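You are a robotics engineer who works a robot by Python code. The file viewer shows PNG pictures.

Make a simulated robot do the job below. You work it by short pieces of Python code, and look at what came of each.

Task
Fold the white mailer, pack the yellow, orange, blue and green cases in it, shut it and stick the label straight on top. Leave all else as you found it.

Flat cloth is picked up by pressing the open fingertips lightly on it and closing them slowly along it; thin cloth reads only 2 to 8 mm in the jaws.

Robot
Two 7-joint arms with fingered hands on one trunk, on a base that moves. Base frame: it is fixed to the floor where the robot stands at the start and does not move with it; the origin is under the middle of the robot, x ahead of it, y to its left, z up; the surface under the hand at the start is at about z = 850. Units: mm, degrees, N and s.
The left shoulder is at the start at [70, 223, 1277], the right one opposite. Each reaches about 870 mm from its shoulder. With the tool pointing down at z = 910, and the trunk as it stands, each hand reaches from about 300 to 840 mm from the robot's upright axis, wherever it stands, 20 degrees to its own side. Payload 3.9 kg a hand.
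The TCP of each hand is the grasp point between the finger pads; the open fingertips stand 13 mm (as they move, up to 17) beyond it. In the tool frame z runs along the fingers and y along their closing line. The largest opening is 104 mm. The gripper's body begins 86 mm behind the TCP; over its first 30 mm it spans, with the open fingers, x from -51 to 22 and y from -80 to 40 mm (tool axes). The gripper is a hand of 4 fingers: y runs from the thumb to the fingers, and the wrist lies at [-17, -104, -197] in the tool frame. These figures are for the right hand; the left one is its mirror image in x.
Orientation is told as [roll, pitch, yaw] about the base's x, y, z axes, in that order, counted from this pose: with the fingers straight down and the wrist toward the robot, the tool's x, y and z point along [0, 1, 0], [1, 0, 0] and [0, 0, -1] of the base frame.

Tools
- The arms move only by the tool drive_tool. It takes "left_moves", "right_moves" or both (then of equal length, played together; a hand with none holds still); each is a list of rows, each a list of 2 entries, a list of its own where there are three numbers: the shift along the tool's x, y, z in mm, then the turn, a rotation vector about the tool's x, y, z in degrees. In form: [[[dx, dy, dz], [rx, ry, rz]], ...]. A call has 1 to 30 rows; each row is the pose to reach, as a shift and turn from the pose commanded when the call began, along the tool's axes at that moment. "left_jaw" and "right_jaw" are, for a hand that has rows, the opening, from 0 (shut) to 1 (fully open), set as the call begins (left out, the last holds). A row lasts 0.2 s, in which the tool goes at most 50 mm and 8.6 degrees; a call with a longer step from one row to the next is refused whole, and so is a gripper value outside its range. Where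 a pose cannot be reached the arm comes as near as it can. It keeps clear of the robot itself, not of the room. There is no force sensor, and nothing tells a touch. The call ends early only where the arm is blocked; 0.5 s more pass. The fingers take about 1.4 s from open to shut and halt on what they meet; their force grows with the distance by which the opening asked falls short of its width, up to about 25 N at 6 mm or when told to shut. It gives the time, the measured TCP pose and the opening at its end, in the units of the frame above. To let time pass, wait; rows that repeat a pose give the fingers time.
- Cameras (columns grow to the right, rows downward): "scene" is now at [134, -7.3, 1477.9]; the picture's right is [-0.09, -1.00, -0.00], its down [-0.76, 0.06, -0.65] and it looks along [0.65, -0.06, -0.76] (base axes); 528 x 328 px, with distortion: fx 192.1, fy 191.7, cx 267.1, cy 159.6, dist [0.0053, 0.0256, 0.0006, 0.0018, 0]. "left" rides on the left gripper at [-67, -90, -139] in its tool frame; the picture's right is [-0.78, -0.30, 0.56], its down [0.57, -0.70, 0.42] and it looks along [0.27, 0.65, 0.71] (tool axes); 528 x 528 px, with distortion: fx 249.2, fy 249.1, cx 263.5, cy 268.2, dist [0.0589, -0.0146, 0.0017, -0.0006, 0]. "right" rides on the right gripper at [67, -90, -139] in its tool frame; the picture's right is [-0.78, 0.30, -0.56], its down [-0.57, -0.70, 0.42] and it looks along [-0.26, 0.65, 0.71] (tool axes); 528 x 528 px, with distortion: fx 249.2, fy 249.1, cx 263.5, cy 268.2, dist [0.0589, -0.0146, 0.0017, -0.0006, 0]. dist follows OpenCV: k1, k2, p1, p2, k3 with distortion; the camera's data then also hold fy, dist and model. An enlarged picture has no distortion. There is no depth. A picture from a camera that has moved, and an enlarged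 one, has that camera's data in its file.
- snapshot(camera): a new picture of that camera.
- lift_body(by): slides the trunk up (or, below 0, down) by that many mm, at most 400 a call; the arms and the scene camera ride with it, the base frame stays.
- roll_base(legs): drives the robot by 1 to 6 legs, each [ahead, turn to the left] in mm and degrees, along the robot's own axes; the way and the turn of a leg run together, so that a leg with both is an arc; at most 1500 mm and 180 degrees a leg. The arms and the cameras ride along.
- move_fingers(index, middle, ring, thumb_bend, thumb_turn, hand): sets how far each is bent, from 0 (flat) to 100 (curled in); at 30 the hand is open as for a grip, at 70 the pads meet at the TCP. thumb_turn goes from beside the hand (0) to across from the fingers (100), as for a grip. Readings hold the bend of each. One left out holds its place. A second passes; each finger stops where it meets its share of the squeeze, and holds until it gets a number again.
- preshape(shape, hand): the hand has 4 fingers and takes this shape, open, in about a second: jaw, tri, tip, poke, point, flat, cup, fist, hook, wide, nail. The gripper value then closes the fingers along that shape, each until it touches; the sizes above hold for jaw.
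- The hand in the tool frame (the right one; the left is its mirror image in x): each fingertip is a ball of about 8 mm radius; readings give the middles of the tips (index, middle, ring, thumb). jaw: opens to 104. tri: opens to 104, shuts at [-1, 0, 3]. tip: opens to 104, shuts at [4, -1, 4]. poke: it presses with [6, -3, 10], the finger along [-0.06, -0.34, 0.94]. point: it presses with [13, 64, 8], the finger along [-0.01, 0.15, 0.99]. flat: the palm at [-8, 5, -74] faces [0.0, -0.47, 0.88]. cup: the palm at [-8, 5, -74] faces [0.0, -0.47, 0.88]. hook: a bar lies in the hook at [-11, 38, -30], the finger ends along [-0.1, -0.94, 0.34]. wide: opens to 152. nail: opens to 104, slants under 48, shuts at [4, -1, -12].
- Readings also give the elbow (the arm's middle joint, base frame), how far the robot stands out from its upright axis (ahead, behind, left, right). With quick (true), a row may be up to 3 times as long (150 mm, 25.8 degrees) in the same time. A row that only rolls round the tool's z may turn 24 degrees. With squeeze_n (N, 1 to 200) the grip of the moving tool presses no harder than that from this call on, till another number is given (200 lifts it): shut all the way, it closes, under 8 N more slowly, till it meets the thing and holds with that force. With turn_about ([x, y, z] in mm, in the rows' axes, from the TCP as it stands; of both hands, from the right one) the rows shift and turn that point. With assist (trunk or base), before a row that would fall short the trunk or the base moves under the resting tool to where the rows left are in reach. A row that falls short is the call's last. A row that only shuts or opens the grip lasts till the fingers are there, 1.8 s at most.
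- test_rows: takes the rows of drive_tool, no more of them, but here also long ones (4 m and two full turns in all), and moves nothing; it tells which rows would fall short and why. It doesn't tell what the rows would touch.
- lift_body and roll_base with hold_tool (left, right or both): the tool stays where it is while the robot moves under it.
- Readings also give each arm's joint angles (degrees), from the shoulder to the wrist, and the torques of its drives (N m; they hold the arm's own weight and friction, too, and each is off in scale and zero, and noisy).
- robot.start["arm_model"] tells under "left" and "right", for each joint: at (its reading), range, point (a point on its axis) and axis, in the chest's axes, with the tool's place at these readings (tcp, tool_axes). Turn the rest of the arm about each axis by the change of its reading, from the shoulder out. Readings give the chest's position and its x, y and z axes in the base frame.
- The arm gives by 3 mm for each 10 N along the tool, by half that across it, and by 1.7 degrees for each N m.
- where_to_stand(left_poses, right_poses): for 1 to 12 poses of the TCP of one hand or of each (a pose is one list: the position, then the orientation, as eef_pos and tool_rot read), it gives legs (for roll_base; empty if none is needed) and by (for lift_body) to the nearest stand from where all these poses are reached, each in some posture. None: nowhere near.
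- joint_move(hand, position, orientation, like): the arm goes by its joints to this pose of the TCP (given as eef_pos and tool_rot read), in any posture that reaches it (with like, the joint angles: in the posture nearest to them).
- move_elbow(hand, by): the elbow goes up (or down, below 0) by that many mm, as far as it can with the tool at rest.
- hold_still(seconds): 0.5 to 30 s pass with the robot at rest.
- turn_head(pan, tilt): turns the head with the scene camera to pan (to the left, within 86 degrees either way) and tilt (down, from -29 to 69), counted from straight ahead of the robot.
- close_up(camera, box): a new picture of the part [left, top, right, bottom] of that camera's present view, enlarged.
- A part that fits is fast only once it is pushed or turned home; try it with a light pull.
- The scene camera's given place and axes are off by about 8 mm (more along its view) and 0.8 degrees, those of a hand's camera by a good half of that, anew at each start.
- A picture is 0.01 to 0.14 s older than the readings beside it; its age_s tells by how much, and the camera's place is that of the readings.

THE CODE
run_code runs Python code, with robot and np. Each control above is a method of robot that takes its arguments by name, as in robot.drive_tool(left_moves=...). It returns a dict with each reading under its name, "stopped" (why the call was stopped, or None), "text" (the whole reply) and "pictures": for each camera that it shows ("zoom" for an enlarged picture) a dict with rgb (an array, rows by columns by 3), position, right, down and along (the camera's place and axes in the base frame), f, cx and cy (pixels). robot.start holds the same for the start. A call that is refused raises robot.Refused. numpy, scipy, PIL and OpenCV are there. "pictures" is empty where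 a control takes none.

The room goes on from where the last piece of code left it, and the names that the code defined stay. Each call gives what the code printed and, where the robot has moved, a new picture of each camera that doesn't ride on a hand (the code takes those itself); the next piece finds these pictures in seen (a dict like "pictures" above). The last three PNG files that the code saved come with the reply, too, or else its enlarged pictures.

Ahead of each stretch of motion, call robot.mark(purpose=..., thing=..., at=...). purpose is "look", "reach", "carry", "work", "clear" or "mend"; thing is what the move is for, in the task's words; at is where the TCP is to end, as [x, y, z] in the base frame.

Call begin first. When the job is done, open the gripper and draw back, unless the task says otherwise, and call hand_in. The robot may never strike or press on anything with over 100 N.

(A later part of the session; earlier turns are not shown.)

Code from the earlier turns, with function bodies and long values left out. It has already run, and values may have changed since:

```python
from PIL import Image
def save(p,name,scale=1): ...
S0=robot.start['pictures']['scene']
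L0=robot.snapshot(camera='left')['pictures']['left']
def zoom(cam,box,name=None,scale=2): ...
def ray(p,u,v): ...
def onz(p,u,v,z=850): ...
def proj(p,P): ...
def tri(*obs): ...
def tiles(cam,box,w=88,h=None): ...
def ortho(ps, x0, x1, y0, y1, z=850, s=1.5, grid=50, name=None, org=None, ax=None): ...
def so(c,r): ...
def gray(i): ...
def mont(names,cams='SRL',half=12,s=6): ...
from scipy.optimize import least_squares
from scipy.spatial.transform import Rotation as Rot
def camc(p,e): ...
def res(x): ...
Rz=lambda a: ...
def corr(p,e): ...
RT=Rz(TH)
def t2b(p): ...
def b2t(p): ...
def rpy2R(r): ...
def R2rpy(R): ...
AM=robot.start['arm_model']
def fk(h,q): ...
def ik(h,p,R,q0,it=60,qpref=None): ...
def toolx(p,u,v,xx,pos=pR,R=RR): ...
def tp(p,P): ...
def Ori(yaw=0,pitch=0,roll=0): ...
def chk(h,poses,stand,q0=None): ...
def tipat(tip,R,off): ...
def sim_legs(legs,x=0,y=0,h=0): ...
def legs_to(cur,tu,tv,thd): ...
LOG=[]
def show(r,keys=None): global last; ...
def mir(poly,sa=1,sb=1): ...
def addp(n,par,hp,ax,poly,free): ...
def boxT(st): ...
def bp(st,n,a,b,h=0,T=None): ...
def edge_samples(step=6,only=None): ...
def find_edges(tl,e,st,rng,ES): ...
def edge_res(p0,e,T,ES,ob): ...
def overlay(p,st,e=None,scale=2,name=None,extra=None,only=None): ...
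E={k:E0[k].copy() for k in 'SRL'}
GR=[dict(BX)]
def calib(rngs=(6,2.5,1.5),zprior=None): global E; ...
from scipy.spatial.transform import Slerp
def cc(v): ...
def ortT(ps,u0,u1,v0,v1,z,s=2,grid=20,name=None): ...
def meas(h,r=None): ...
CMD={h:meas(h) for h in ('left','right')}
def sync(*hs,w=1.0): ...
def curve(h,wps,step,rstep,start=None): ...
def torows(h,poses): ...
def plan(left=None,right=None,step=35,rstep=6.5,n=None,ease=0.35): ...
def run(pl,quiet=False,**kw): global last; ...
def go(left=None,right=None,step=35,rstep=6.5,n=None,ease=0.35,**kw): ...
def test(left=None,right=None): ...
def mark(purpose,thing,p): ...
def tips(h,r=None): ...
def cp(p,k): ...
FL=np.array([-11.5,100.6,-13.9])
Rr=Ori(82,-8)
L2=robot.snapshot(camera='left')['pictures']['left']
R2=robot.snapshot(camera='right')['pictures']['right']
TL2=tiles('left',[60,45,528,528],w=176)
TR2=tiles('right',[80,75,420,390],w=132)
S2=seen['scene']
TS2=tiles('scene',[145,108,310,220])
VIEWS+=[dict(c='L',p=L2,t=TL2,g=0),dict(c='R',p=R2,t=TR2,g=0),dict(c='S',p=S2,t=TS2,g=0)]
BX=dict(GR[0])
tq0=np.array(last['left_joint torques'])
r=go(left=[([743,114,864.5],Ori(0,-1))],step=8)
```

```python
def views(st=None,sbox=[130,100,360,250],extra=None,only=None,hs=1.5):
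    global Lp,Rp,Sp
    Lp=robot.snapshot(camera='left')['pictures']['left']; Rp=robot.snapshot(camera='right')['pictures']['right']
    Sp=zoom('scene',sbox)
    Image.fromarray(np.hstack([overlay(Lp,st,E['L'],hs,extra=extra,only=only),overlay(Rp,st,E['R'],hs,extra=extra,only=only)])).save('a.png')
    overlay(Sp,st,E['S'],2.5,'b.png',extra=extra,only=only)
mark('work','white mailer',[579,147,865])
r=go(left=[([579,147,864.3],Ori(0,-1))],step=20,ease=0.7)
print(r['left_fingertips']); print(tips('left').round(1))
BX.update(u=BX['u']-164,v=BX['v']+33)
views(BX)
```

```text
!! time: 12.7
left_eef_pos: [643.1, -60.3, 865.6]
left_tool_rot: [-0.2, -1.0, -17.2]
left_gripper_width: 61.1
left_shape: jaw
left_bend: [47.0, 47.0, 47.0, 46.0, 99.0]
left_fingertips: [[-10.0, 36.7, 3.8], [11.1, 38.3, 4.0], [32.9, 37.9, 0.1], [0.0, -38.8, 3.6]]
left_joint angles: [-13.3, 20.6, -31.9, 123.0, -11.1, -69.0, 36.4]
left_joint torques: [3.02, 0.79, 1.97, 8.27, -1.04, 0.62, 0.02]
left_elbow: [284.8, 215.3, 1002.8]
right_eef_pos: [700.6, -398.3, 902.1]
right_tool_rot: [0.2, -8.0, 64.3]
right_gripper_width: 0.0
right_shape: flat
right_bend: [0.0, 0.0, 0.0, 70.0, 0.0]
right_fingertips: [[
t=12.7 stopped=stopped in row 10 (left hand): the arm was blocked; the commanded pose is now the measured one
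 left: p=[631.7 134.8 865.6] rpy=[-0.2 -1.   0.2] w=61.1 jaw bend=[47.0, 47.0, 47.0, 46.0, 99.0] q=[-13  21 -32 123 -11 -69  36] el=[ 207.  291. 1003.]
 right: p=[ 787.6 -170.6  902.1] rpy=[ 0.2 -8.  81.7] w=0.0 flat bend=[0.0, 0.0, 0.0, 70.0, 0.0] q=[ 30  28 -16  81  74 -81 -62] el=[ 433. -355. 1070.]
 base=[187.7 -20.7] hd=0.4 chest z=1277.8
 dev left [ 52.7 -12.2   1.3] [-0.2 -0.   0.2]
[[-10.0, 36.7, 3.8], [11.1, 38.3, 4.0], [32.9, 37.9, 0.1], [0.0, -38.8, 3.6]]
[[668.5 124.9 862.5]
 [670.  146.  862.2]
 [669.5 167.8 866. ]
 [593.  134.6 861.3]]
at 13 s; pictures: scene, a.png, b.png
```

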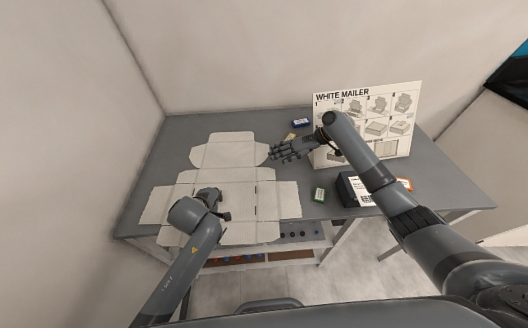

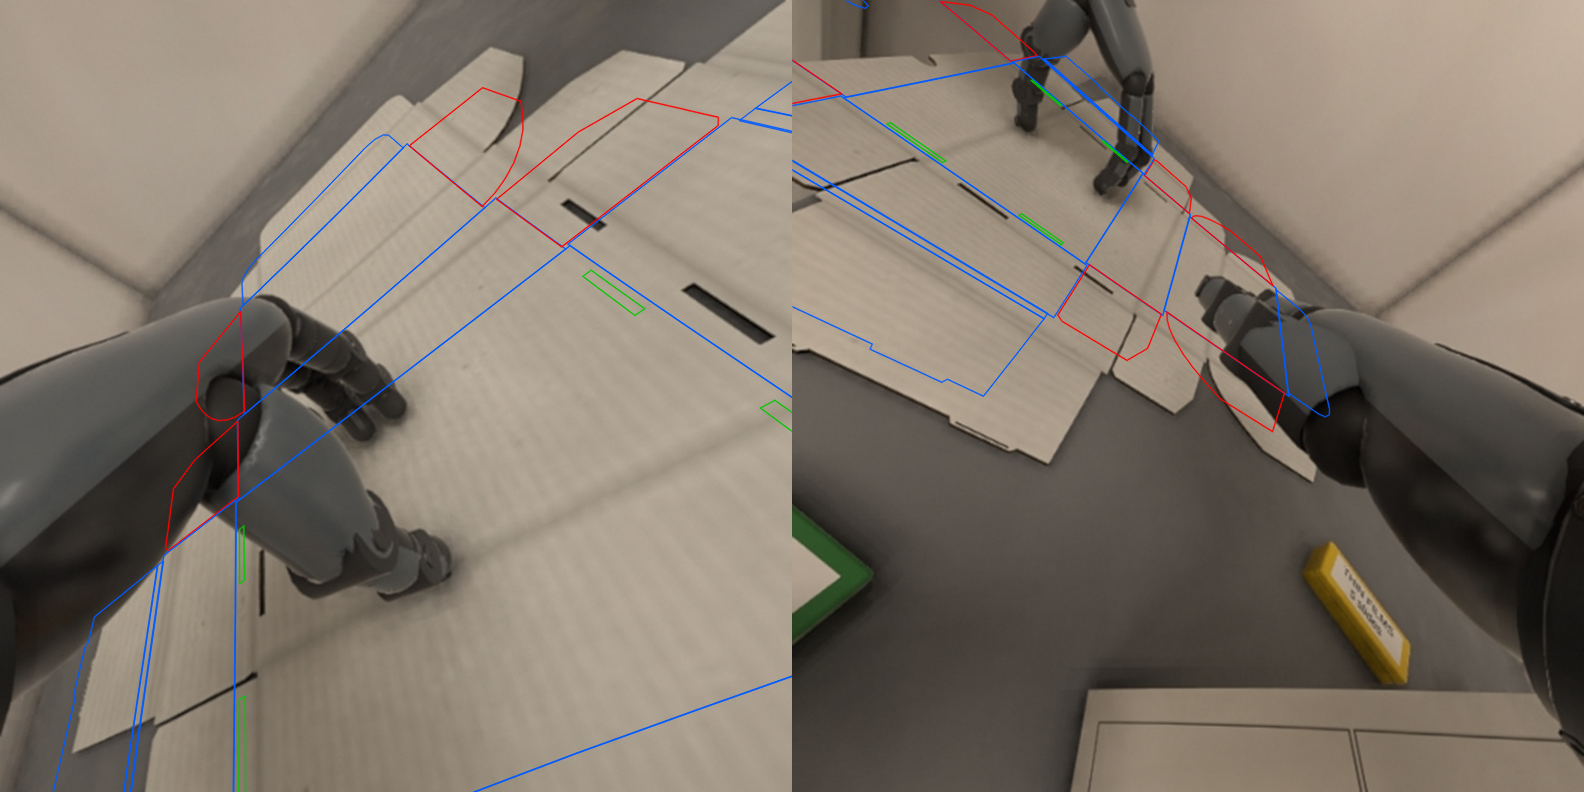

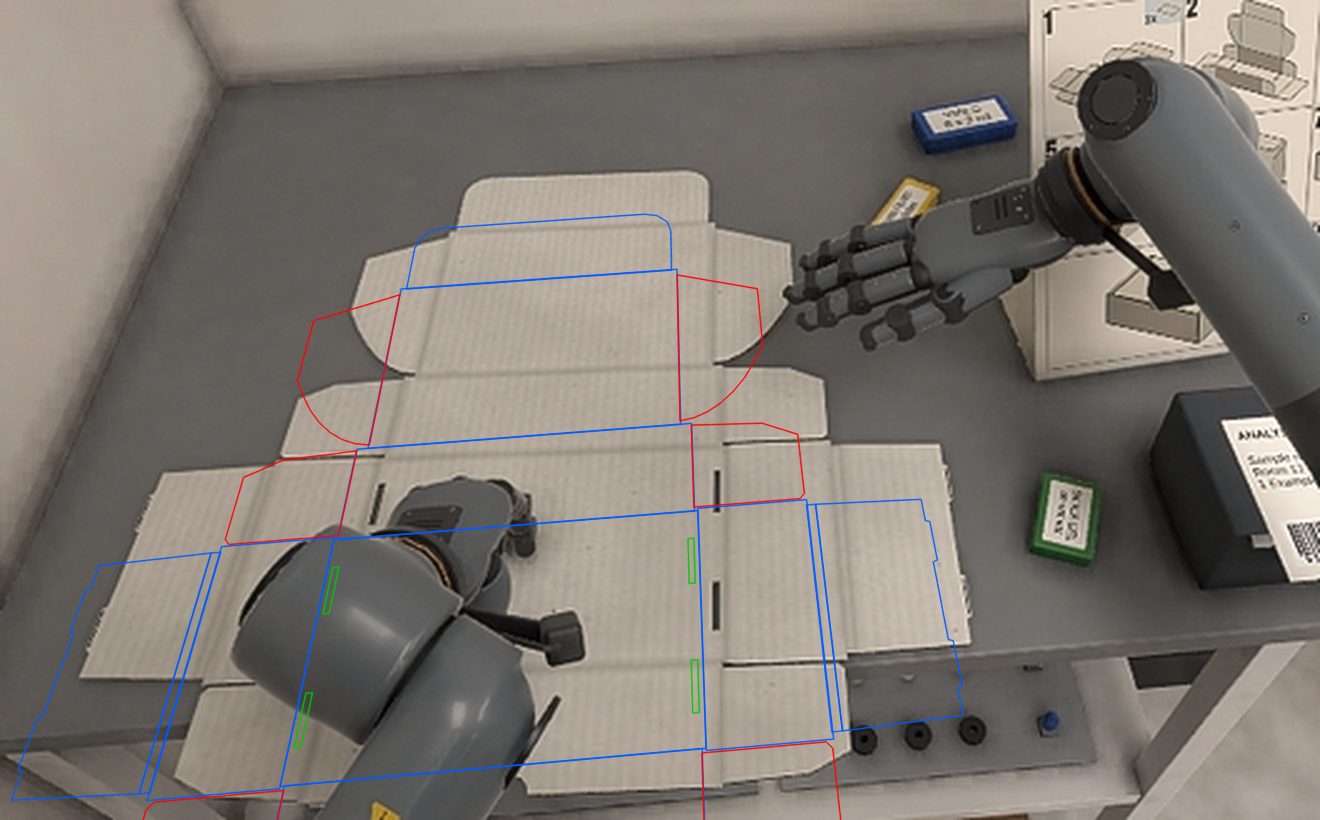

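```python
print(LOG[-1]['text'][600:])
sync('left')
print('frame foot',b2t(onz(cp(L0,'L'),392,450,0)).round(),'wall foot',b2t(onz(cp(L0,'L'),355,433,0)).round())
robot.mark(purpose='look',thing='left elbow and door',at=last['left_eef_pos'])
r=robot.turn_head(pan=70,tilt=49.6); show(r)
S3=robot.snapshot(camera='scene')['pictures']['scene']; save(S3,'a.png',2.5)
```

```text
17.4, 96.3, -23.4], [-11.4, 105.0, -18.8], [-38.9, 97.2, -23.5], [41.1, 56.0, -47.6]]
right_joint angles: [29.9, 27.7, -15.7, 81.1, 74.2, -80.9, -61.6]
right_joint torques: [15.96, 5.32, 6.39, 6.8, 0.07, 0.31, 0.25]
right_elbow: [307.2, -467.8, 1070.3]
left joints allow a turn about the tool's z of: [260.0, -60.0]
trunk travel left (down, up): [-730.0, 210.0]
robot x, y, heading: [172.9, -75.9, -17.0]
stands out: [661.0, 238.0, 380.0, 409.0]
chest position: [173.5, -76.1, 1277.8]
chest axes: [[0.9547, -0.2975, -0.0013], [0.2975, 0.9547, 0.0008], [0.001, -0.0012, 1.0]]
head pan, tilt: [-4.9, 49.6]
stopped in row 10 (left hand): the arm was blocked; the commanded pose is now the measured one
frame foot [241. 375.   0.] wall foot [293. 493.   0.]
t=14.6 stopped=None
 left: p=[631.4 135.6 867.1] rpy=[-0.2 -1.   0.2] w=60.0 jaw bend=[47.0, 47.0, 47.0, 47.0, 100.0] q=[-13  21 -32 123 -11 -69  36] el=[ 208.  292. 1004.]
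 right: p=[ 785.7 -170.6  901.5] rpy=[ 0.3 -8.  81.8] w=0.0 flat bend=[0.0, 0.0, 0.0, 70.0, 0.0] q=[ 30  28 -16  81  74 -81 -62] el=[ 435. -354. 1070.]
 base=[187.7 -20.7] hd=0.4 chest z=1277.3
at 15 s; pictures: scene, a.png
```

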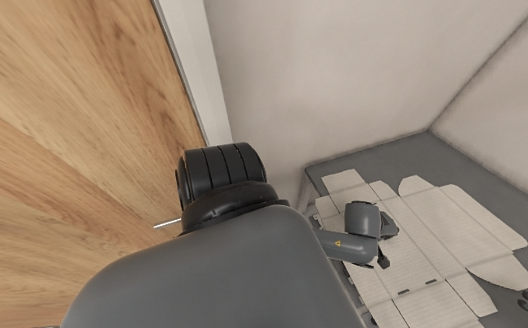

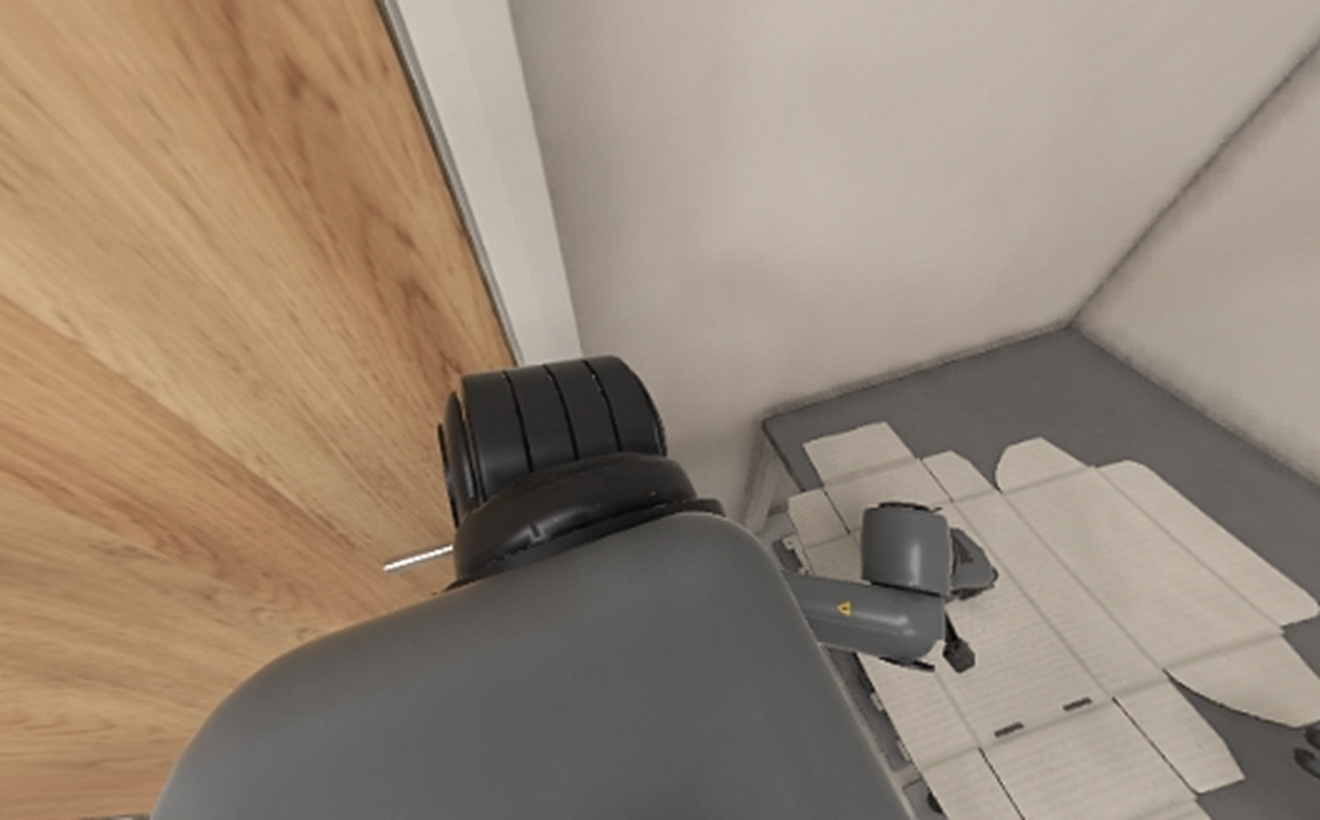

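```python
def rayT(p,k,u,v):
    o,d=ray(cp(p,k),u,v); return b2t(o),b2t(d)
def line2(A,B):
    # A,B: two rays each, spanning a plane; returns the common line
    n1=np.cross(A[0][1],A[1][1]); n2=np.cross(B[0][1],B[1][1]); d=np.cross(n1,n2); d/=np.linalg.norm(d)
    o,dd=B[0]; X=o+dd*((A[0][0]-o)@n1)/(dd@n1); o,dd=B[1]; X2=o+dd*((A[0][0]-o)@n1)/(dd@n1)
    return X.round(),X2.round()
print('handle',line2([rayT(S0,'S',147,262),rayT(S0,'S',110,325)],[rayT(S3,'S',154,227.5),rayT(S3,'S',180,219.5)]))
def xy(r1,r2):
    (o1,d1),(o2,d2)=r1,r2; s=np.linalg.solve(np.array([d1[:2],-d2[:2]]).T,o2[:2]-o1[:2]); return (o1+d1*s[0]).round()
print('door/frame',xy(rayT(S0,'S',0,126),rayT(S3,'S',152,0)),'frame outer',xy(rayT(S0,'S',0,45),rayT(S3,'S',204,0)),'mid',xy(rayT(S0,'S',0,78),rayT(S3,'S',180,0)))
r=robot.turn_head(pan=0,tilt=55); show(r)
BX.update(u=BX['u']+62,v=BX['v']-14,yaw=-2)
def fitbox(st,keys,cams='LRS',rngs=(8,3,1.5),only=None,sbox=[130,110,340,270],pics=None):
    ES_=edge_samples(6,only); V=[]
    for k in cams:
        if k=='S': V.append((k,tiles('scene',sbox,w=110)))
        else: V.append((k,tiles({'L':'left','R':'right'}[k],[0,0,520,520],w=268)))
    st=dict(st)
    for rng in rngs:
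        OB=[find_edges(t,E[k],st,rng,ES_) for k,t in V]; x0=np.array([st.get(k,0) for k in keys],float)
        def f(x):
            T=boxT(dict(st,**dict(zip(keys,x)))); s=rng/4
            q=np.concatenate([edge_res(t[0],E[k],T,ES_,ob) for (k,t),ob in zip(V,OB)])
            return np.concatenate([np.sign(q)*np.sqrt(np.log1p((q/s)**2))*s,(x-x0)*0.02])
        s=least_squares(f,x0); st.update(dict(zip(keys,s.x)))
    print({k:round(float(st[k]),1) for k in keys},[len(o) for o in OB],np.median(abs(s.fun)).round(2))
    return st
BX=fitbox(BX,['u','v','yaw'])
views(BX)
```

```text
handle (array([  54.,  317., 1025.]), array([ 131.,  289., 1071.]))
door/frame [ 234.  381. 1338.] frame outer [ 294.  369. 1404.] mid [ 266.  363. 1382.]
t=16.4 stopped=None
 left: p=[631.4 135.6 867.2] rpy=[-0.2 -1.1  0.2] w=60.0 jaw bend=[47.0, 47.0, 47.0, 47.0, 99.0] q=[-13  21 -32 123 -11 -69  36] el=[ 208.  292. 1004.]
 right: p=[ 785.8 -170.6  901.5] rpy=[ 0.3 -8.  81.8] w=0.0 flat bend=[0.0, 0.0, 0.0, 70.0, 0.0] q=[ 30  28 -16  81  74 -81 -62] el=[ 435. -354. 1070.]
 base=[187.7 -20.7] hd=0.4 chest z=1277.4
{'u': 668.7, 'v': 116.5, 'yaw': -2.8} [183, 131, 333] 0.26
at 16 s; pictures: scene, a.png, b.png
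```

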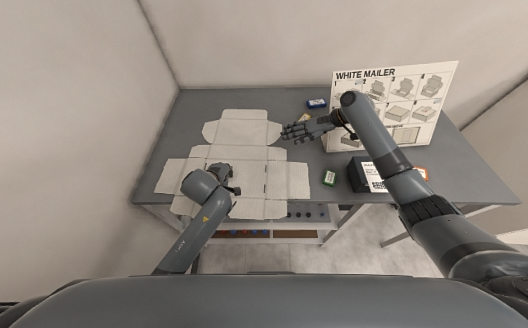

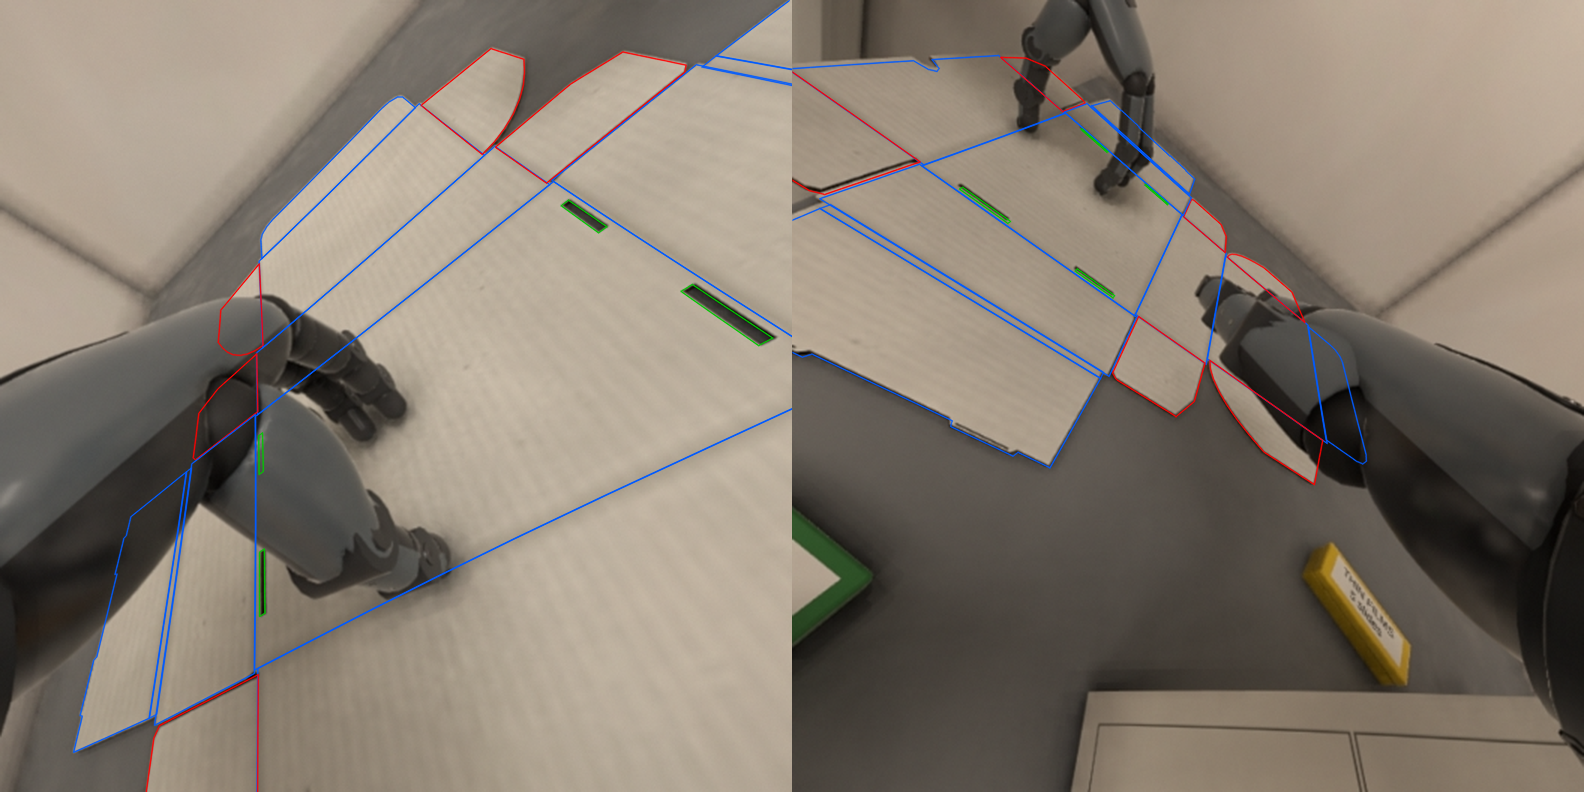

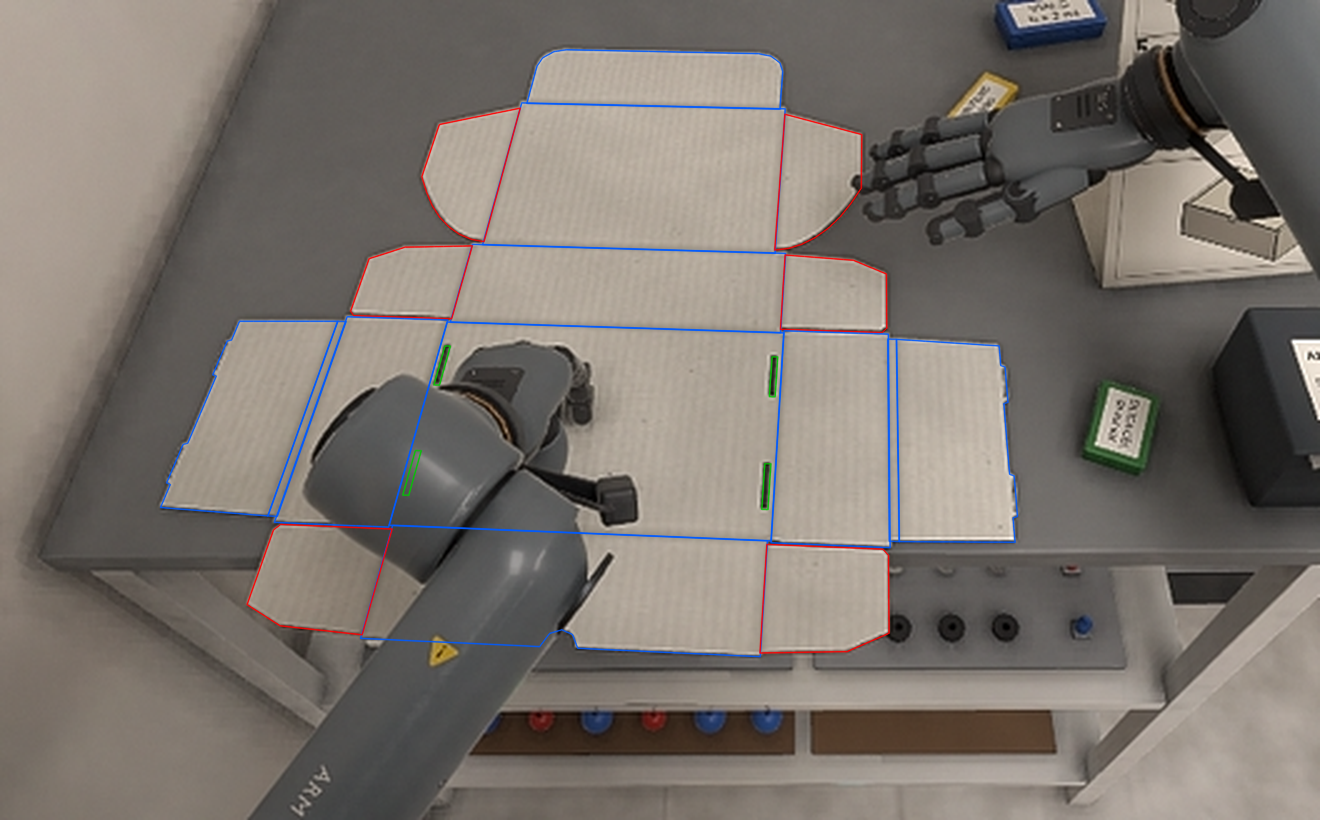

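```python
def chest(r=None):
    r=r or last; return b2t(r['chest position']),RT.T@np.array(r['chest axes']).T
def simarm(h,q0,poses,ch=None,k=0.0,W=None,qr=None,sub=2):
    c,Rc_=ch or chest(); q=np.array(q0,float); rg=np.array(AM[h]['range']); out=[]
    W=np.ones(7) if W is None else np.array(W,float)
    t,Rc,P,A=fk(h,q); prev=(c+Rc_@t,Rc_@Rc)
    for p,R in poses:
        for s in range(1,sub+1):
            pp=prev[0]+(p-prev[0])*s/sub; RR_=Rot.from_rotvec(Rot.from_matrix(R@prev[1].T).as_rotvec()*s/sub).as_matrix()@prev[1]
            for it in range(3):
                t,Rc,P,A=fk(h,q); e=np.concatenate([(Rc_.T@(pp-c)-t)/200,Rot.from_matrix(Rc_.T@RR_@Rc.T).as_rotvec()])
                J=np.vstack([np.cross(A,t-P).T/200,A.T]); Jp=(W[:,None]*J.T)@np.linalg.inv((J*W)@J.T+1e-4*np.eye(6))
                dq=np.degrees(Jp@e)
                if it==0 and k: dq+=(np.eye(7)-Jp@J)@(k*((rg.mean(1) if qr is None else qr)-q))/sub
                q=np.clip(q+dq,rg[:,0],rg[:,1])
        prev=(p,R); t,Rc,P,A=fk(h,q); out.append((q.copy(),c+Rc_@P[3],np.linalg.norm(Rc_.T@(p-c)-t)))
    return out
def lin(A,B,n):
    S=Slerp([0,1],Rot.from_matrix([A[1],B[1]])); return [(A[0]+(B[0]-A[0])*i/n,S(i/n).as_matrix()) for i in range(1,n+1)]
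for h,i,j,n in [('left',1,2,15),('right',1,2,15),('left',3,4,14)]:
    a,b=LOG[i],LOG[j]; print(h,'actual',np.round(b[h+'_joint angles']),b2t(b[h+'_elbow']).round())
    for k in (0,0.01,0.03):
        o=simarm(h,a[h+'_joint angles'],lin(meas(h,a),meas(h,b),n),chest(b),k=k); print('  ',k,o[-1][0].round(),o[-1][1].round())
r=robot.test_rows(left_moves=[[[0,-50,0],[0,0,0]]]); print({k:v for k,v in r.items() if k not in('pictures',)})
```

```text
left actual [  8.  15. -28. 105.  -3. -74.  34.] [328. 260. 999.]
   0 [  5.   2. -20. 104. -10. -74.  23.] [312. 201. 991.]
   0.01 [  6.   4. -21. 104.  -9. -74.  24.] [314. 210. 992.]
   0.03 [  6.   7. -23. 105.  -7. -74.  27.] [317. 226. 993.]
right actual [ 30.  28. -16.  81.  74. -81. -62.] [ 434. -352. 1072.]
   0 [ 30.  27. -15.  81.  74. -81. -62.] [ 435. -352. 1069.]
   0.01 [ 30.  29. -17.  81.  76. -80. -61.] [ 436. -359. 1073.]
   0.03 [ 31.  32. -20.  81.  79. -78. -61.] [ 438. -370. 1081.]
left actual [-13.  21. -32. 123. -11. -69.  36.] [ 207.  291. 1003.]
   0 [-14.  20. -32. 123. -11. -69.  36.] [ 209.  286. 1004.]
   0.01 [-13.  21. -32. 123. -11. -69.  37.] [ 210.  289. 1004.]
   0.03 [-13.  22. -32. 123. -11. -69.  38.] [ 212.  294. 1006.]
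{'stopped': None, 'text': 'every row is in reach\nleft fingertips at the last pose, as now bent (base frame): [[628.0, -66.0, 862.0], [634.0, -46.0, 862.0], [642.0, -25.0, 866.0], [559.0, -34.0, 861.0]]', 'every row is in reach': '', 'left fingertips at the last pose, as now bent (base frame)': [[628.0, -66.0, 862.0], [634.0, -46.0, 862.0], [642.0, -25.0, 866.0], [559.0, -34.0, 861.0]]}
at 16 s; pictures: scene
```

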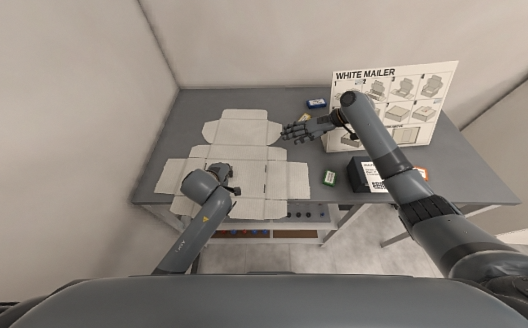

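```python
IDX=np.array([17.4,96.3,-23.4]); MID=np.array([-11.4,105,-18.8]); RNG=np.array([-38.9,97.2,-23.5])
def P_(tip,yaw,pitch,off,roll=0):
    R=Ori(yaw,pitch,roll); return (tipat(tip,R,off),R)
seqR=[('standby',P_([785,-50,880],82,-8,IDX)),('under',P_([785,-5,880],85,-12,IDX)),('mid',P_([780,-5,940],92,-15,IDX)),('over',P_([620,-5,950],100,-5,IDX)),
('earB0',P_([705,-35,880],95,-5,IDX)),('earB1',P_([645,30,880],85,-5,IDX)),('via',P_([520,-90,920],60,-15,MID)),('F0',P_([475,60,838],50,-25,MID)),('F1',P_([560,60,900],50,-5,MID)),
('earF',P_([560,20,880],75,-5,MID)),('S0',P_([545,-45,840],50,-25,MID)),('S1',P_([600,0,910],85,-5,MID)),('roll',([611,15,890],Ori(90,0)))]
seqL=[('press',([579,147,865],Ori())),('rock',([574,147,869],Ori(0,-23))),('holdF',([640,190,865],Ori(-30))),('via',([600,260,950],Ori(-60))),('earB0',P_([705,190,880],-95,-5,IDX*[-1,1,1])),('earF',P_([560,130,880],-75,-5,MID*[-1,1,1])),('S0',P_([545,195,840],-50,-25,MID*[-1,1,1])),('S1',P_([600,150,910],-85,-5,MID*[-1,1,1])),('roll',([611,135,890],Ori(-90,0)))]
def simseq(h,seq,stand,q0=None):
    ch=(np.array([stand[0],stand[1],1277.+stand[3]]),Rz(stand[2])) if stand else chest()
    q=np.array(last[h+'_joint angles'] if q0 is None else q0); t,Rc,_,_=fk(h,q); A=(ch[0]+ch[1]@t,ch[1]@Rc)
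    for nm,B in seq:
        B=(np.array(B[0],float),B[1]); o=simarm(h,q,lin(A,B,6),ch,k=0.01,sub=1); q=o[-1][0]; A=B
        print(f"  {nm:8s} q={q.round().astype(int)} el={o[-1][1].round()} e={max(x[2] for x in o):.0f}")
for stand in [(185,-115,0,0),(170,-115,8,0),(185,-115,0,50)]:
    print(stand); simseq('right',seqR,stand); simseq('left',seqL,stand)
```

```text
(185, -115, 0, 0)
  standby  q=[ 35  15 -26  70  67 -69 -60] el=[ 454. -380. 1062.] e=0
  under    q=[ 40  10 -26  60  70 -66 -66] el=[ 470. -348. 1073.] e=0
  mid      q=[ 44  11 -23  60  76 -75 -70] el=[ 488. -349. 1092.] e=0
  over     q=[ 25  20 -33 104  65 -84 -49] el=[ 408. -409. 1037.] e=0
  earB0    q=[ 32  18 -32  80  68 -76 -62] el=[ 439. -395. 1054.] e=0
  earB1    q=[ 19  16 -40 100  51 -69 -40] el=[ 377. -394. 1017.] e=0
  via      q=[-36  35 -36 143  28 -45 -30] el=[  97. -478. 1073.] e=0
  F0       q=[-46   7 -54 109   3 -14 -34] el=[  52. -325. 1062.] e=0
  F1       q=[-42 -13 -56 119 -19 -60 -27] el=[  94. -231. 1054.] e=0
  earF     q=[-21  -3 -37 122  18 -79 -48] el=[ 176. -302.  999.] e=0
  S0       q=[-42   8 -35 120  39 -32 -61] el=[  69. -344. 1048.] e=0
  S1       q=[  0  10 -32 119  40 -84 -44] el=[ 279. -374.  990.] e=0
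  roll     q=[ 18   0 -42 100  36 -82 -36] el=[ 368. -311. 1009.] e=0
  press    q=[-28  33 -18 132   3 -61  30] el=[ 138.  250. 1050.] e=0
  rock     q=[-44  20 -16 128 -20 -24  32] el=[  60.  178. 1066.] e=0
  holdF    q=[ -6  77 -30 121  47 -31  16] el=[ 260.  387. 1195.] e=0
  via      q=[ -6 108 -20 117 136 -36 -67] el=[ 280.  388. 1353.] e=0
  earB0    q=[  38   52  -34   50  106  -88 -105] el=[ 441.  303. 1155.] e=0
  earF     q=[-24  85 -11 117 119 -44 -82] el=[ 227.  396. 1247.] e=0
  S0       q=[ -38   56    2   99  133  -48 -106] el=[ 125.  337. 1147.] e=0
  S1       q=[ -8  77 -11 105 115 -66 -84] el=[ 260.  389. 1203.] e=0
  roll     q=[  8  69 -26 116  97 -64 -63] el=[ 311.  372. 1168.] e=0
(170, -115, 8, 0)
  standby  q=[ 29  22 -20  75  68 -69 -59] el=[ 454. -385. 1055.] e=0
  under    q=[ 33  17 -21  67  71 -67 -64] el=[ 470. -355. 1061.] e=0
  mid      q=[ 38  19 -19  67  77 -75 -67] el=[ 489. -356. 1080.] e=0
  over     q=[ 20  27 -27 109  67 -83 -48] el=[ 413. -417. 1038.] e=0
  earB0    q=[ 26  25 -26  85  70 -75 -60] el=[ 442. -401. 1051.] e=0
  earB1    q=[ 14  23 -34 104  52 -67 -38] el=[ 382. -402. 1019.] e=0
  via      q=[-43  35 -29 144  29 -42 -30] el=[ 104. -485. 1092.] e=5
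  F0       q=[-49   4 -49 110   4 -12 -35] el=[  57. -326. 1070.] e=0
  F1       q=[-44 -16 -51 122 -19 -59 -28] el=[  94. -230. 1061.] e=0
  earF     q=[-23  -3 -31 125  18 -78 -48] el=[ 176. -303. 1002.] e=0
  S0       q=[-46   6 -29 122  42 -30 -62] el=[  73. -346. 1057.] e=0
  S1       q=[ -5  13 -24 123  41 -83 -44] el=[ 280. -377.  991.] e=0
  roll     q=[ 15   5 -36 104  36 -82 -35] el=[ 371. -314. 1004.] e=0
  press    q=[-15  30 -25 126   4 -65  27] el=[ 137.  240. 1024.] e=0
  rock     q=[-32  23 -23 124 -17 -29  30] el=[  57.  188. 1037.] e=0
  holdF    q=[ 10  64 -38 115  51 -42   6] el=[ 236.  373. 1142.] e=0
  via      q=[ 13  84 -26 113 107 -52 -50] el=[ 226.  405. 1243.] e=0
  earB0    q=[  57   33  -39   23   98  -92 -114] el=[ 459.  249. 1177.] e=11
  earF     q=[ 45 -23  96 110 155 115  24] el=[ 405.   34. 1071.] e=1039
  S0       q=[ 49 -10 130  93 164 115  20] el=[ 416.   92. 1068.] e=47
  S1       q=[ 69 -16 113  99 127 115  10] el=[ 476.   50. 1153.] e=30
  roll     q=[ 87 -23 126 108 123 106  14] el=[ 483.   -5. 1216.] e=77
(185, -115, 0, 50)
  standby  q=[ 36  12 -26  58  68 -64 -68] el=[ 458. -363. 1114.] e=0
  under    q=[ 43   6 -25  45  73 -62 -77] el=[ 481. -324. 1134.] e=0
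  mid      q=[ 46   7 -23  48  76 -71 -79] el=[ 493. -329. 1148.] e=0
  over     q=[ 22  17 -33  98  62 -81 -56] el=[ 393. -396. 1076.] e=0
  earB0    q=[ 31  14 -31  71  67 -72 -69] el=[ 436. -376. 1098.] e=0
  earB1    q=[ 17  13 -39  91  50 -65 -47] el=[ 365. -377. 1060.] e=0
  via      q=[-36  31 -35 135  33 -42 -39] el=[  93. -458. 1113.] e=0
  F0       q=[-41   5 -51 100  16  -9 -44] el=[  71. -322. 1096.] e=0
  F1       q=[-46 -18 -51 112 -15 -52 -36] el=[  92. -210. 1117.] e=0
  earF     q=[-22  -5 -35 114  19 -72 -54] el=[ 172. -295. 1051.] e=0
  S0       q=[-39   7 -32 110  49 -29 -71] el=[  87. -342. 1086.] e=0
  S1       q=[ -2   9 -32 112  39 -78 -50] el=[ 267. -368. 1038.] e=0
  roll     q=[ 16  -2 -42  93  34 -76 -42] el=[ 353. -305. 1054.] e=0
  press    q=[-28  32 -21 124   0 -53  32] el=[ 139.  246. 1097.] e=0
  rock     q=[-42  16 -16 117 -25 -16  34] el=[  69.  161. 1104.] e=0
  holdF    q=[  1  75 -44 114  39 -24  22] el=[ 279.  383. 1234.] e=0
  via      q=[ 20 102 -52 115 131 -32 -69] el=[ 296.  393. 1374.] e=0
  earB0    q=[  49   42  -48   23  113  -86 -119] el=[ 490.  249. 1207.] e=1
  earF     q=[  55   91 -124  104   11   30   25] el=[ 347.  386. 1346.] e=583
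  S0       q=[  21   80 -106   90   52   53   -5] el=[ 311.  385. 1257.] e=0
  S1       q=[  59   87 -119   89   -6   45   40] el=[ 371.  379. 1341.] e=0
  roll     q=[  69   78 -120   97  -19   33   59] el=[ 423.  354. 1341.] e=0
at 16 s; pictures: none, as the robot has not moved
```

```python
def swivel(h,q,dirn,n=30,stepd=2.0,ch=None):
    c,Rc_=ch or chest(); q=np.array(q,float); p,R,_,_=fk(h,q); rg=np.array(AM[h]['range']); out=[]; prev=None
    for i in range(n):
        for it in range(3):
            t,Rc,P,A=fk(h,q); J=np.vstack([np.cross(A,t-P).T/200,A.T])
            e=np.concatenate([(p-t)/200,Rot.from_matrix(R@Rc.T).as_rotvec()]); q=q+np.degrees(np.linalg.pinv(J)@e)
        out.append((q.copy(),c+Rc_@P[3]))
        if (q<rg[:,0]).any() or (q>rg[:,1]).any(): break
        nv=np.linalg.svd(J)[2][-1]; nv*=np.sign(nv[1])*dirn if prev is None else np.sign(nv@prev); prev=nv; q=q+nv*stepd
    return out
sw=swivel('left',last['left_joint angles'],-1,16,3)
for q,e in sw[::2]: print(q.round(),e.round())
def mirL(off): return off*[-1,1,1]
seqL=[('press',([573,140,865],Ori(2.8))),('rock',([569,140,869],Ori(2.8,-23))),('back',([573,140,865],Ori(2.8))),('holdF',([645,175,865],Ori(0))),('via',([600,120,950],Ori(-45))),('earB0',P_([705,100,880],-95,-5,mirL(IDX))),('earF',P_([560,45,880],-75,-5,mirL(MID))),('S0',P_([545,110,840],-50,-25,mirL(MID))),('S1',P_([600,65,910],-85,-5,mirL(MID))),('roll',([611,50,890],Ori(-90,0)))]
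simseq('left',seqL,None,sw[9][0])
```

```text
[-13.  21. -32. 123. -11. -69.  36.] [ 210.  289. 1004.]
[-15.  17. -30. 123. -12. -69.  33.] [ 203.  270. 1000.]
[-16.  13. -29. 122. -13. -69.  29.] [198. 250. 997.]
[-17.   9. -27. 122. -15. -68.  25.] [193. 231. 995.]
[-18.   5. -26. 122. -16. -68.  21.] [189. 211. 995.]
[-19.   1. -24. 121. -17. -67.  17.] [186. 190. 995.]
[-20.  -4. -23. 121. -18. -67.  13.] [184. 170. 997.]
[-21.  -8. -22. 121. -19. -66.  10.] [ 183.  150. 1001.]
  press    q=[-30   5 -30 129 -22 -66  23] el=[ 130.  204. 1014.] e=0
  rock     q=[-47   2 -29 124 -47 -25  38] el=[  57.  177. 1061.] e=0
  back     q=[-29   8 -30 129 -21 -66  25] el=[ 132.  219. 1013.] e=0
  holdF    q=[-15  11 -21 122  -7 -69  20] el=[204. 245. 995.] e=0
  via      q=[ -9  28 -19 139  32 -81  -8] el=[ 237.  330. 1017.] e=0
  earB0    q=[ 25  35 -19  80  81 -86 -78] el=[ 409.  347. 1072.] e=0
  earF     q=[-22  40 -16 133  61 -66 -49] el=[ 176.  380. 1061.] e=0
  S0       q=[-43  31  -7 122  87 -40 -81] el=[  72.  328. 1085.] e=0
  S1       q=[ -5  51 -16 124  80 -70 -55] el=[ 259.  421. 1087.] e=0
  roll     q=[ 14  40 -36 120  65 -73 -40] el=[ 352.  372. 1060.] e=0
at 16 s; pictures: none, as the robot has not moved
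```

```python
mark('mend','left elbow clear of the door',meas('left')[0])
r=robot.move_elbow(hand='left',by=-12); show(r); print(r['stands out'])
sync('left'); sync('right',w=0.3)
if b2t(r['left_elbow'])[1]<235:
    mark('work','white mailer',[579,142,865])
    r=go(left=[([637,135,867.5],Ori(0,-1)),([637,135,864.3],Ori(0,-1))],step=4,quiet=True)
    r=go(left=[([577,142.5,864.3],Ori(2.8,-1))],step=14,ease=0.7); print(r['stands out'],tips('left').round(1))
    BX.update(u=611,v=125,yaw=0); BX=fitbox(BX,['u','v','yaw'])
    views(BX)
```

```text
t=17.4 stopped=None
 left: p=[632.6 135.3 866.7] rpy=[-0.2 -1.1  0.2] w=60.3 jaw bend=[47.0, 47.0, 47.0, 47.0, 99.0] q=[-16  11 -28 122 -14 -68  27] el=[198. 244. 996.]
 right: p=[ 785.6 -170.1  902.3] rpy=[ 0.2 -8.  81.8] w=0.0 flat bend=[0.0, 0.0, 0.0, 70.0, 0.0] q=[ 30  28 -16  81  74 -81 -62] el=[ 435. -354. 1070.]
 base=[187.6 -20.8] hd=0.4 chest z=1278.5
[660.0, 238.0, 327.0, 408.0]
at 17 s; pictures: scene
```

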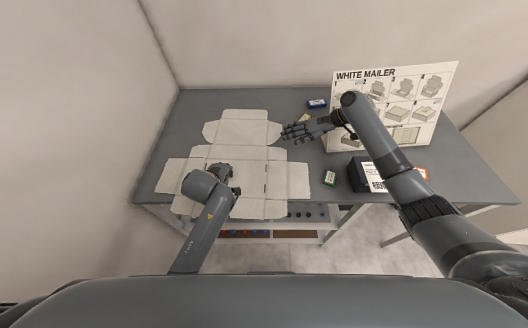

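```python
mark('work','white mailer',[577,135,865])
A=[(np.array(p,float),R) for p,R in [([636,135,867],Ori(0,-1)),([637,135,864.3],Ori(0,-1))]]
old=CMD['left']; CMD['left']=A[-1]; B=plan(left=[([577,134,864.3],Ori(2.8,-1))],step=12,ease=0.7)['left']; CMD['left']=old
r=run({'left':A+B}); print(r['stands out'],tips('left').round(1))
BX.update(u=611,v=117,yaw=0); BX=fitbox(BX,['u','v','yaw'])
views(BX)
```

```text
t=19.4 stopped=None
 left: p=[577.6 134.1 864.1] rpy=[ 0.1 -1.1  2.9] w=59.9 jaw bend=[47.0, 47.0, 47.0, 47.0, 100.0] q=[-27  13 -33 128 -22 -66  32] el=[ 140.  247. 1012.]
 right: p=[ 785.5 -170.   902. ] rpy=[ 0.2 -8.  81.8] w=0.0 flat bend=[0.0, 0.0, 0.0, 70.0, 0.0] q=[ 30  28 -16  81  74 -81 -62] el=[ 435. -354. 1070.]
 base=[187.7 -20.7] hd=0.4 chest z=1278.0
 dev left [ 0.6  0.1 -0.2] [ 0.1 -0.1  0.1]
[660.0, 238.0, 331.0, 408.0] [[614.9 126.  861. ]
 [615.4 147.1 860.9]
 [613.8 168.8 864.8]
 [539.5 132.1 860.3]]
{'u': 615.1, 'v': 114.6, 'yaw': -2.9} [89, 140, 344] 0.27
at 19 s; pictures: scene, a.png, b.png
```

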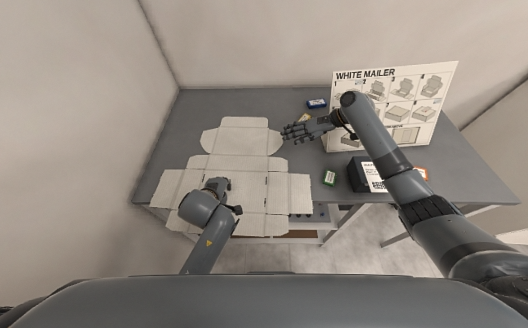

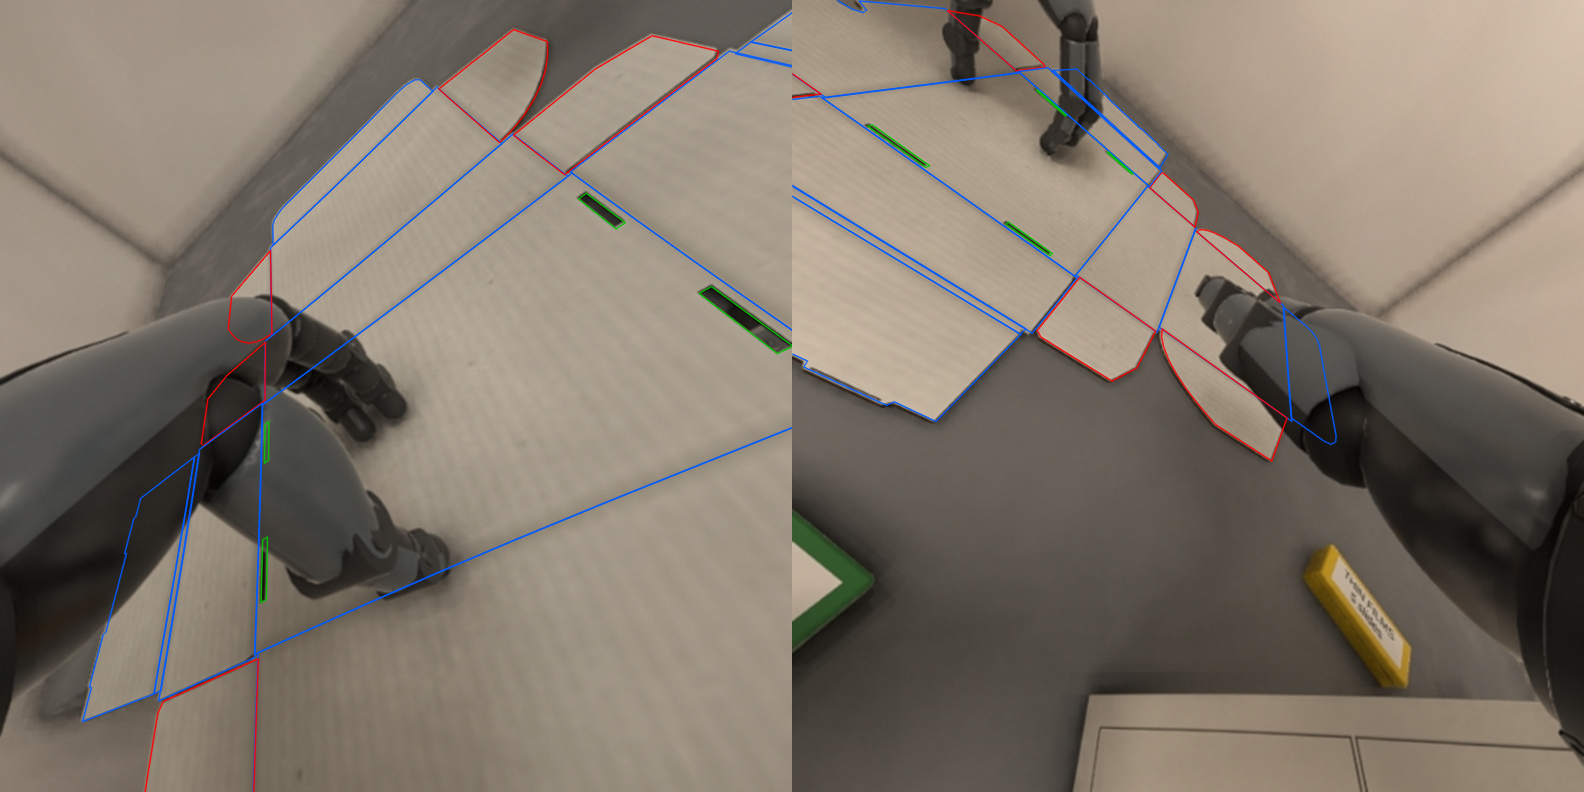

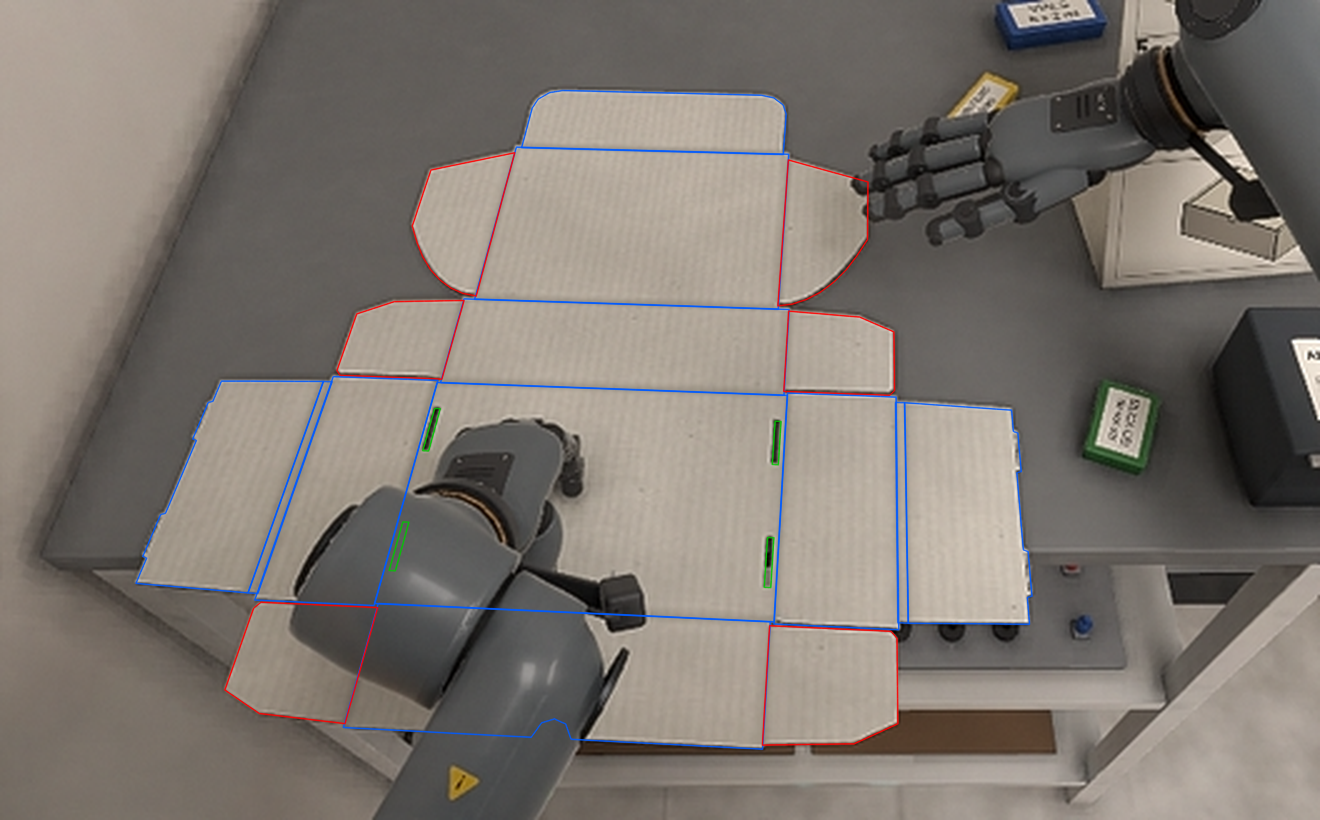

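```python
def rotv(P,piv,ang):  # rotate about the v axis so that +u goes up
    Rm=Rot.from_euler('y',-ang,degrees=True).as_matrix(); return np.array(piv)+Rm@(np.array(P)-np.array(piv)),Rm
THL=np.array(last['left_fingertips'][3]); hold0=CMD['left']; th0=hold0[0]+hold0[1]@THL
def rockpose(a):
    p,Rm=rotv(th0,[571.5,0,852.3],a); R=Rot.from_euler('y',-a*1.1,degrees=True).as_matrix()@hold0[1]; return (p-R@THL,R)
mark('work','white mailer',rockpose(20)[0])
Rr=Ori(76,-10)
pr=plan(right=[(tipat([812,-102,905],Rr,MID),Rr),(tipat([814,-100,872],Rr,MID),Rr)],n=8)['right']
pl=[hold0]+[rockpose(20*(3*f*f-2*f**3)) for f in np.arange(1,8)/7]
r=run({'left':pl,'right':pr}); print(r['stands out'],tips('left').round(1),tips('right').round(1))
def tilted(st,a,piv=(571.5,0,852.5)):
    p,Rm=rotv([st['u'],st['v'],st['z']],piv,a); return dict(st,u=p[0],z=p[2],pitch=-a)
B1=tilted(BX,20); B1['B']=-6
views(B1)
```

```text
t=21.5 stopped=None
 left: p=[570.4 133.4 865.7] rpy=[ -1.3 -23.1   3.1] w=59.9 jaw bend=[47.0, 47.0, 47.0, 47.0, 100.0] q=[-42  13 -32 123 -52 -30  54] el=[  66.  234. 1052.]
 right: p=[ 779.7 -193.9  835.1] rpy=[ 0.2 -9.8 75.7] w=0.0 flat bend=[0.0, 0.0, 0.0, 70.0, 0.0] q=[ 25  26 -14  75  74 -73 -68] el=[ 412. -353. 1055.]
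 base=[187.7 -20.7] hd=0.4 chest z=1278.2
 dev left [-1.5 -0.6 -1. ] [-0.1 -0.1 -0. ]
 dev right [ 1.   0.5 -0.2] [-0.1  0.2 -0.3]
[663.0, 238.0, 315.0, 404.0] [[606.1 125.2 876.8]
 [606.7 146.4 876.8]
 [603.8 168.1 879.8]
 [535.9 131.8 847.3]] [[ 785.3 -101.6  874.6]
 [ 815.5  -99.6  871.5]
 [ 840.1 -114.6  874.7]
 [ 751.6 -138.2  891.7]]
at 21 s; pictures: scene, a.png, b.png
```

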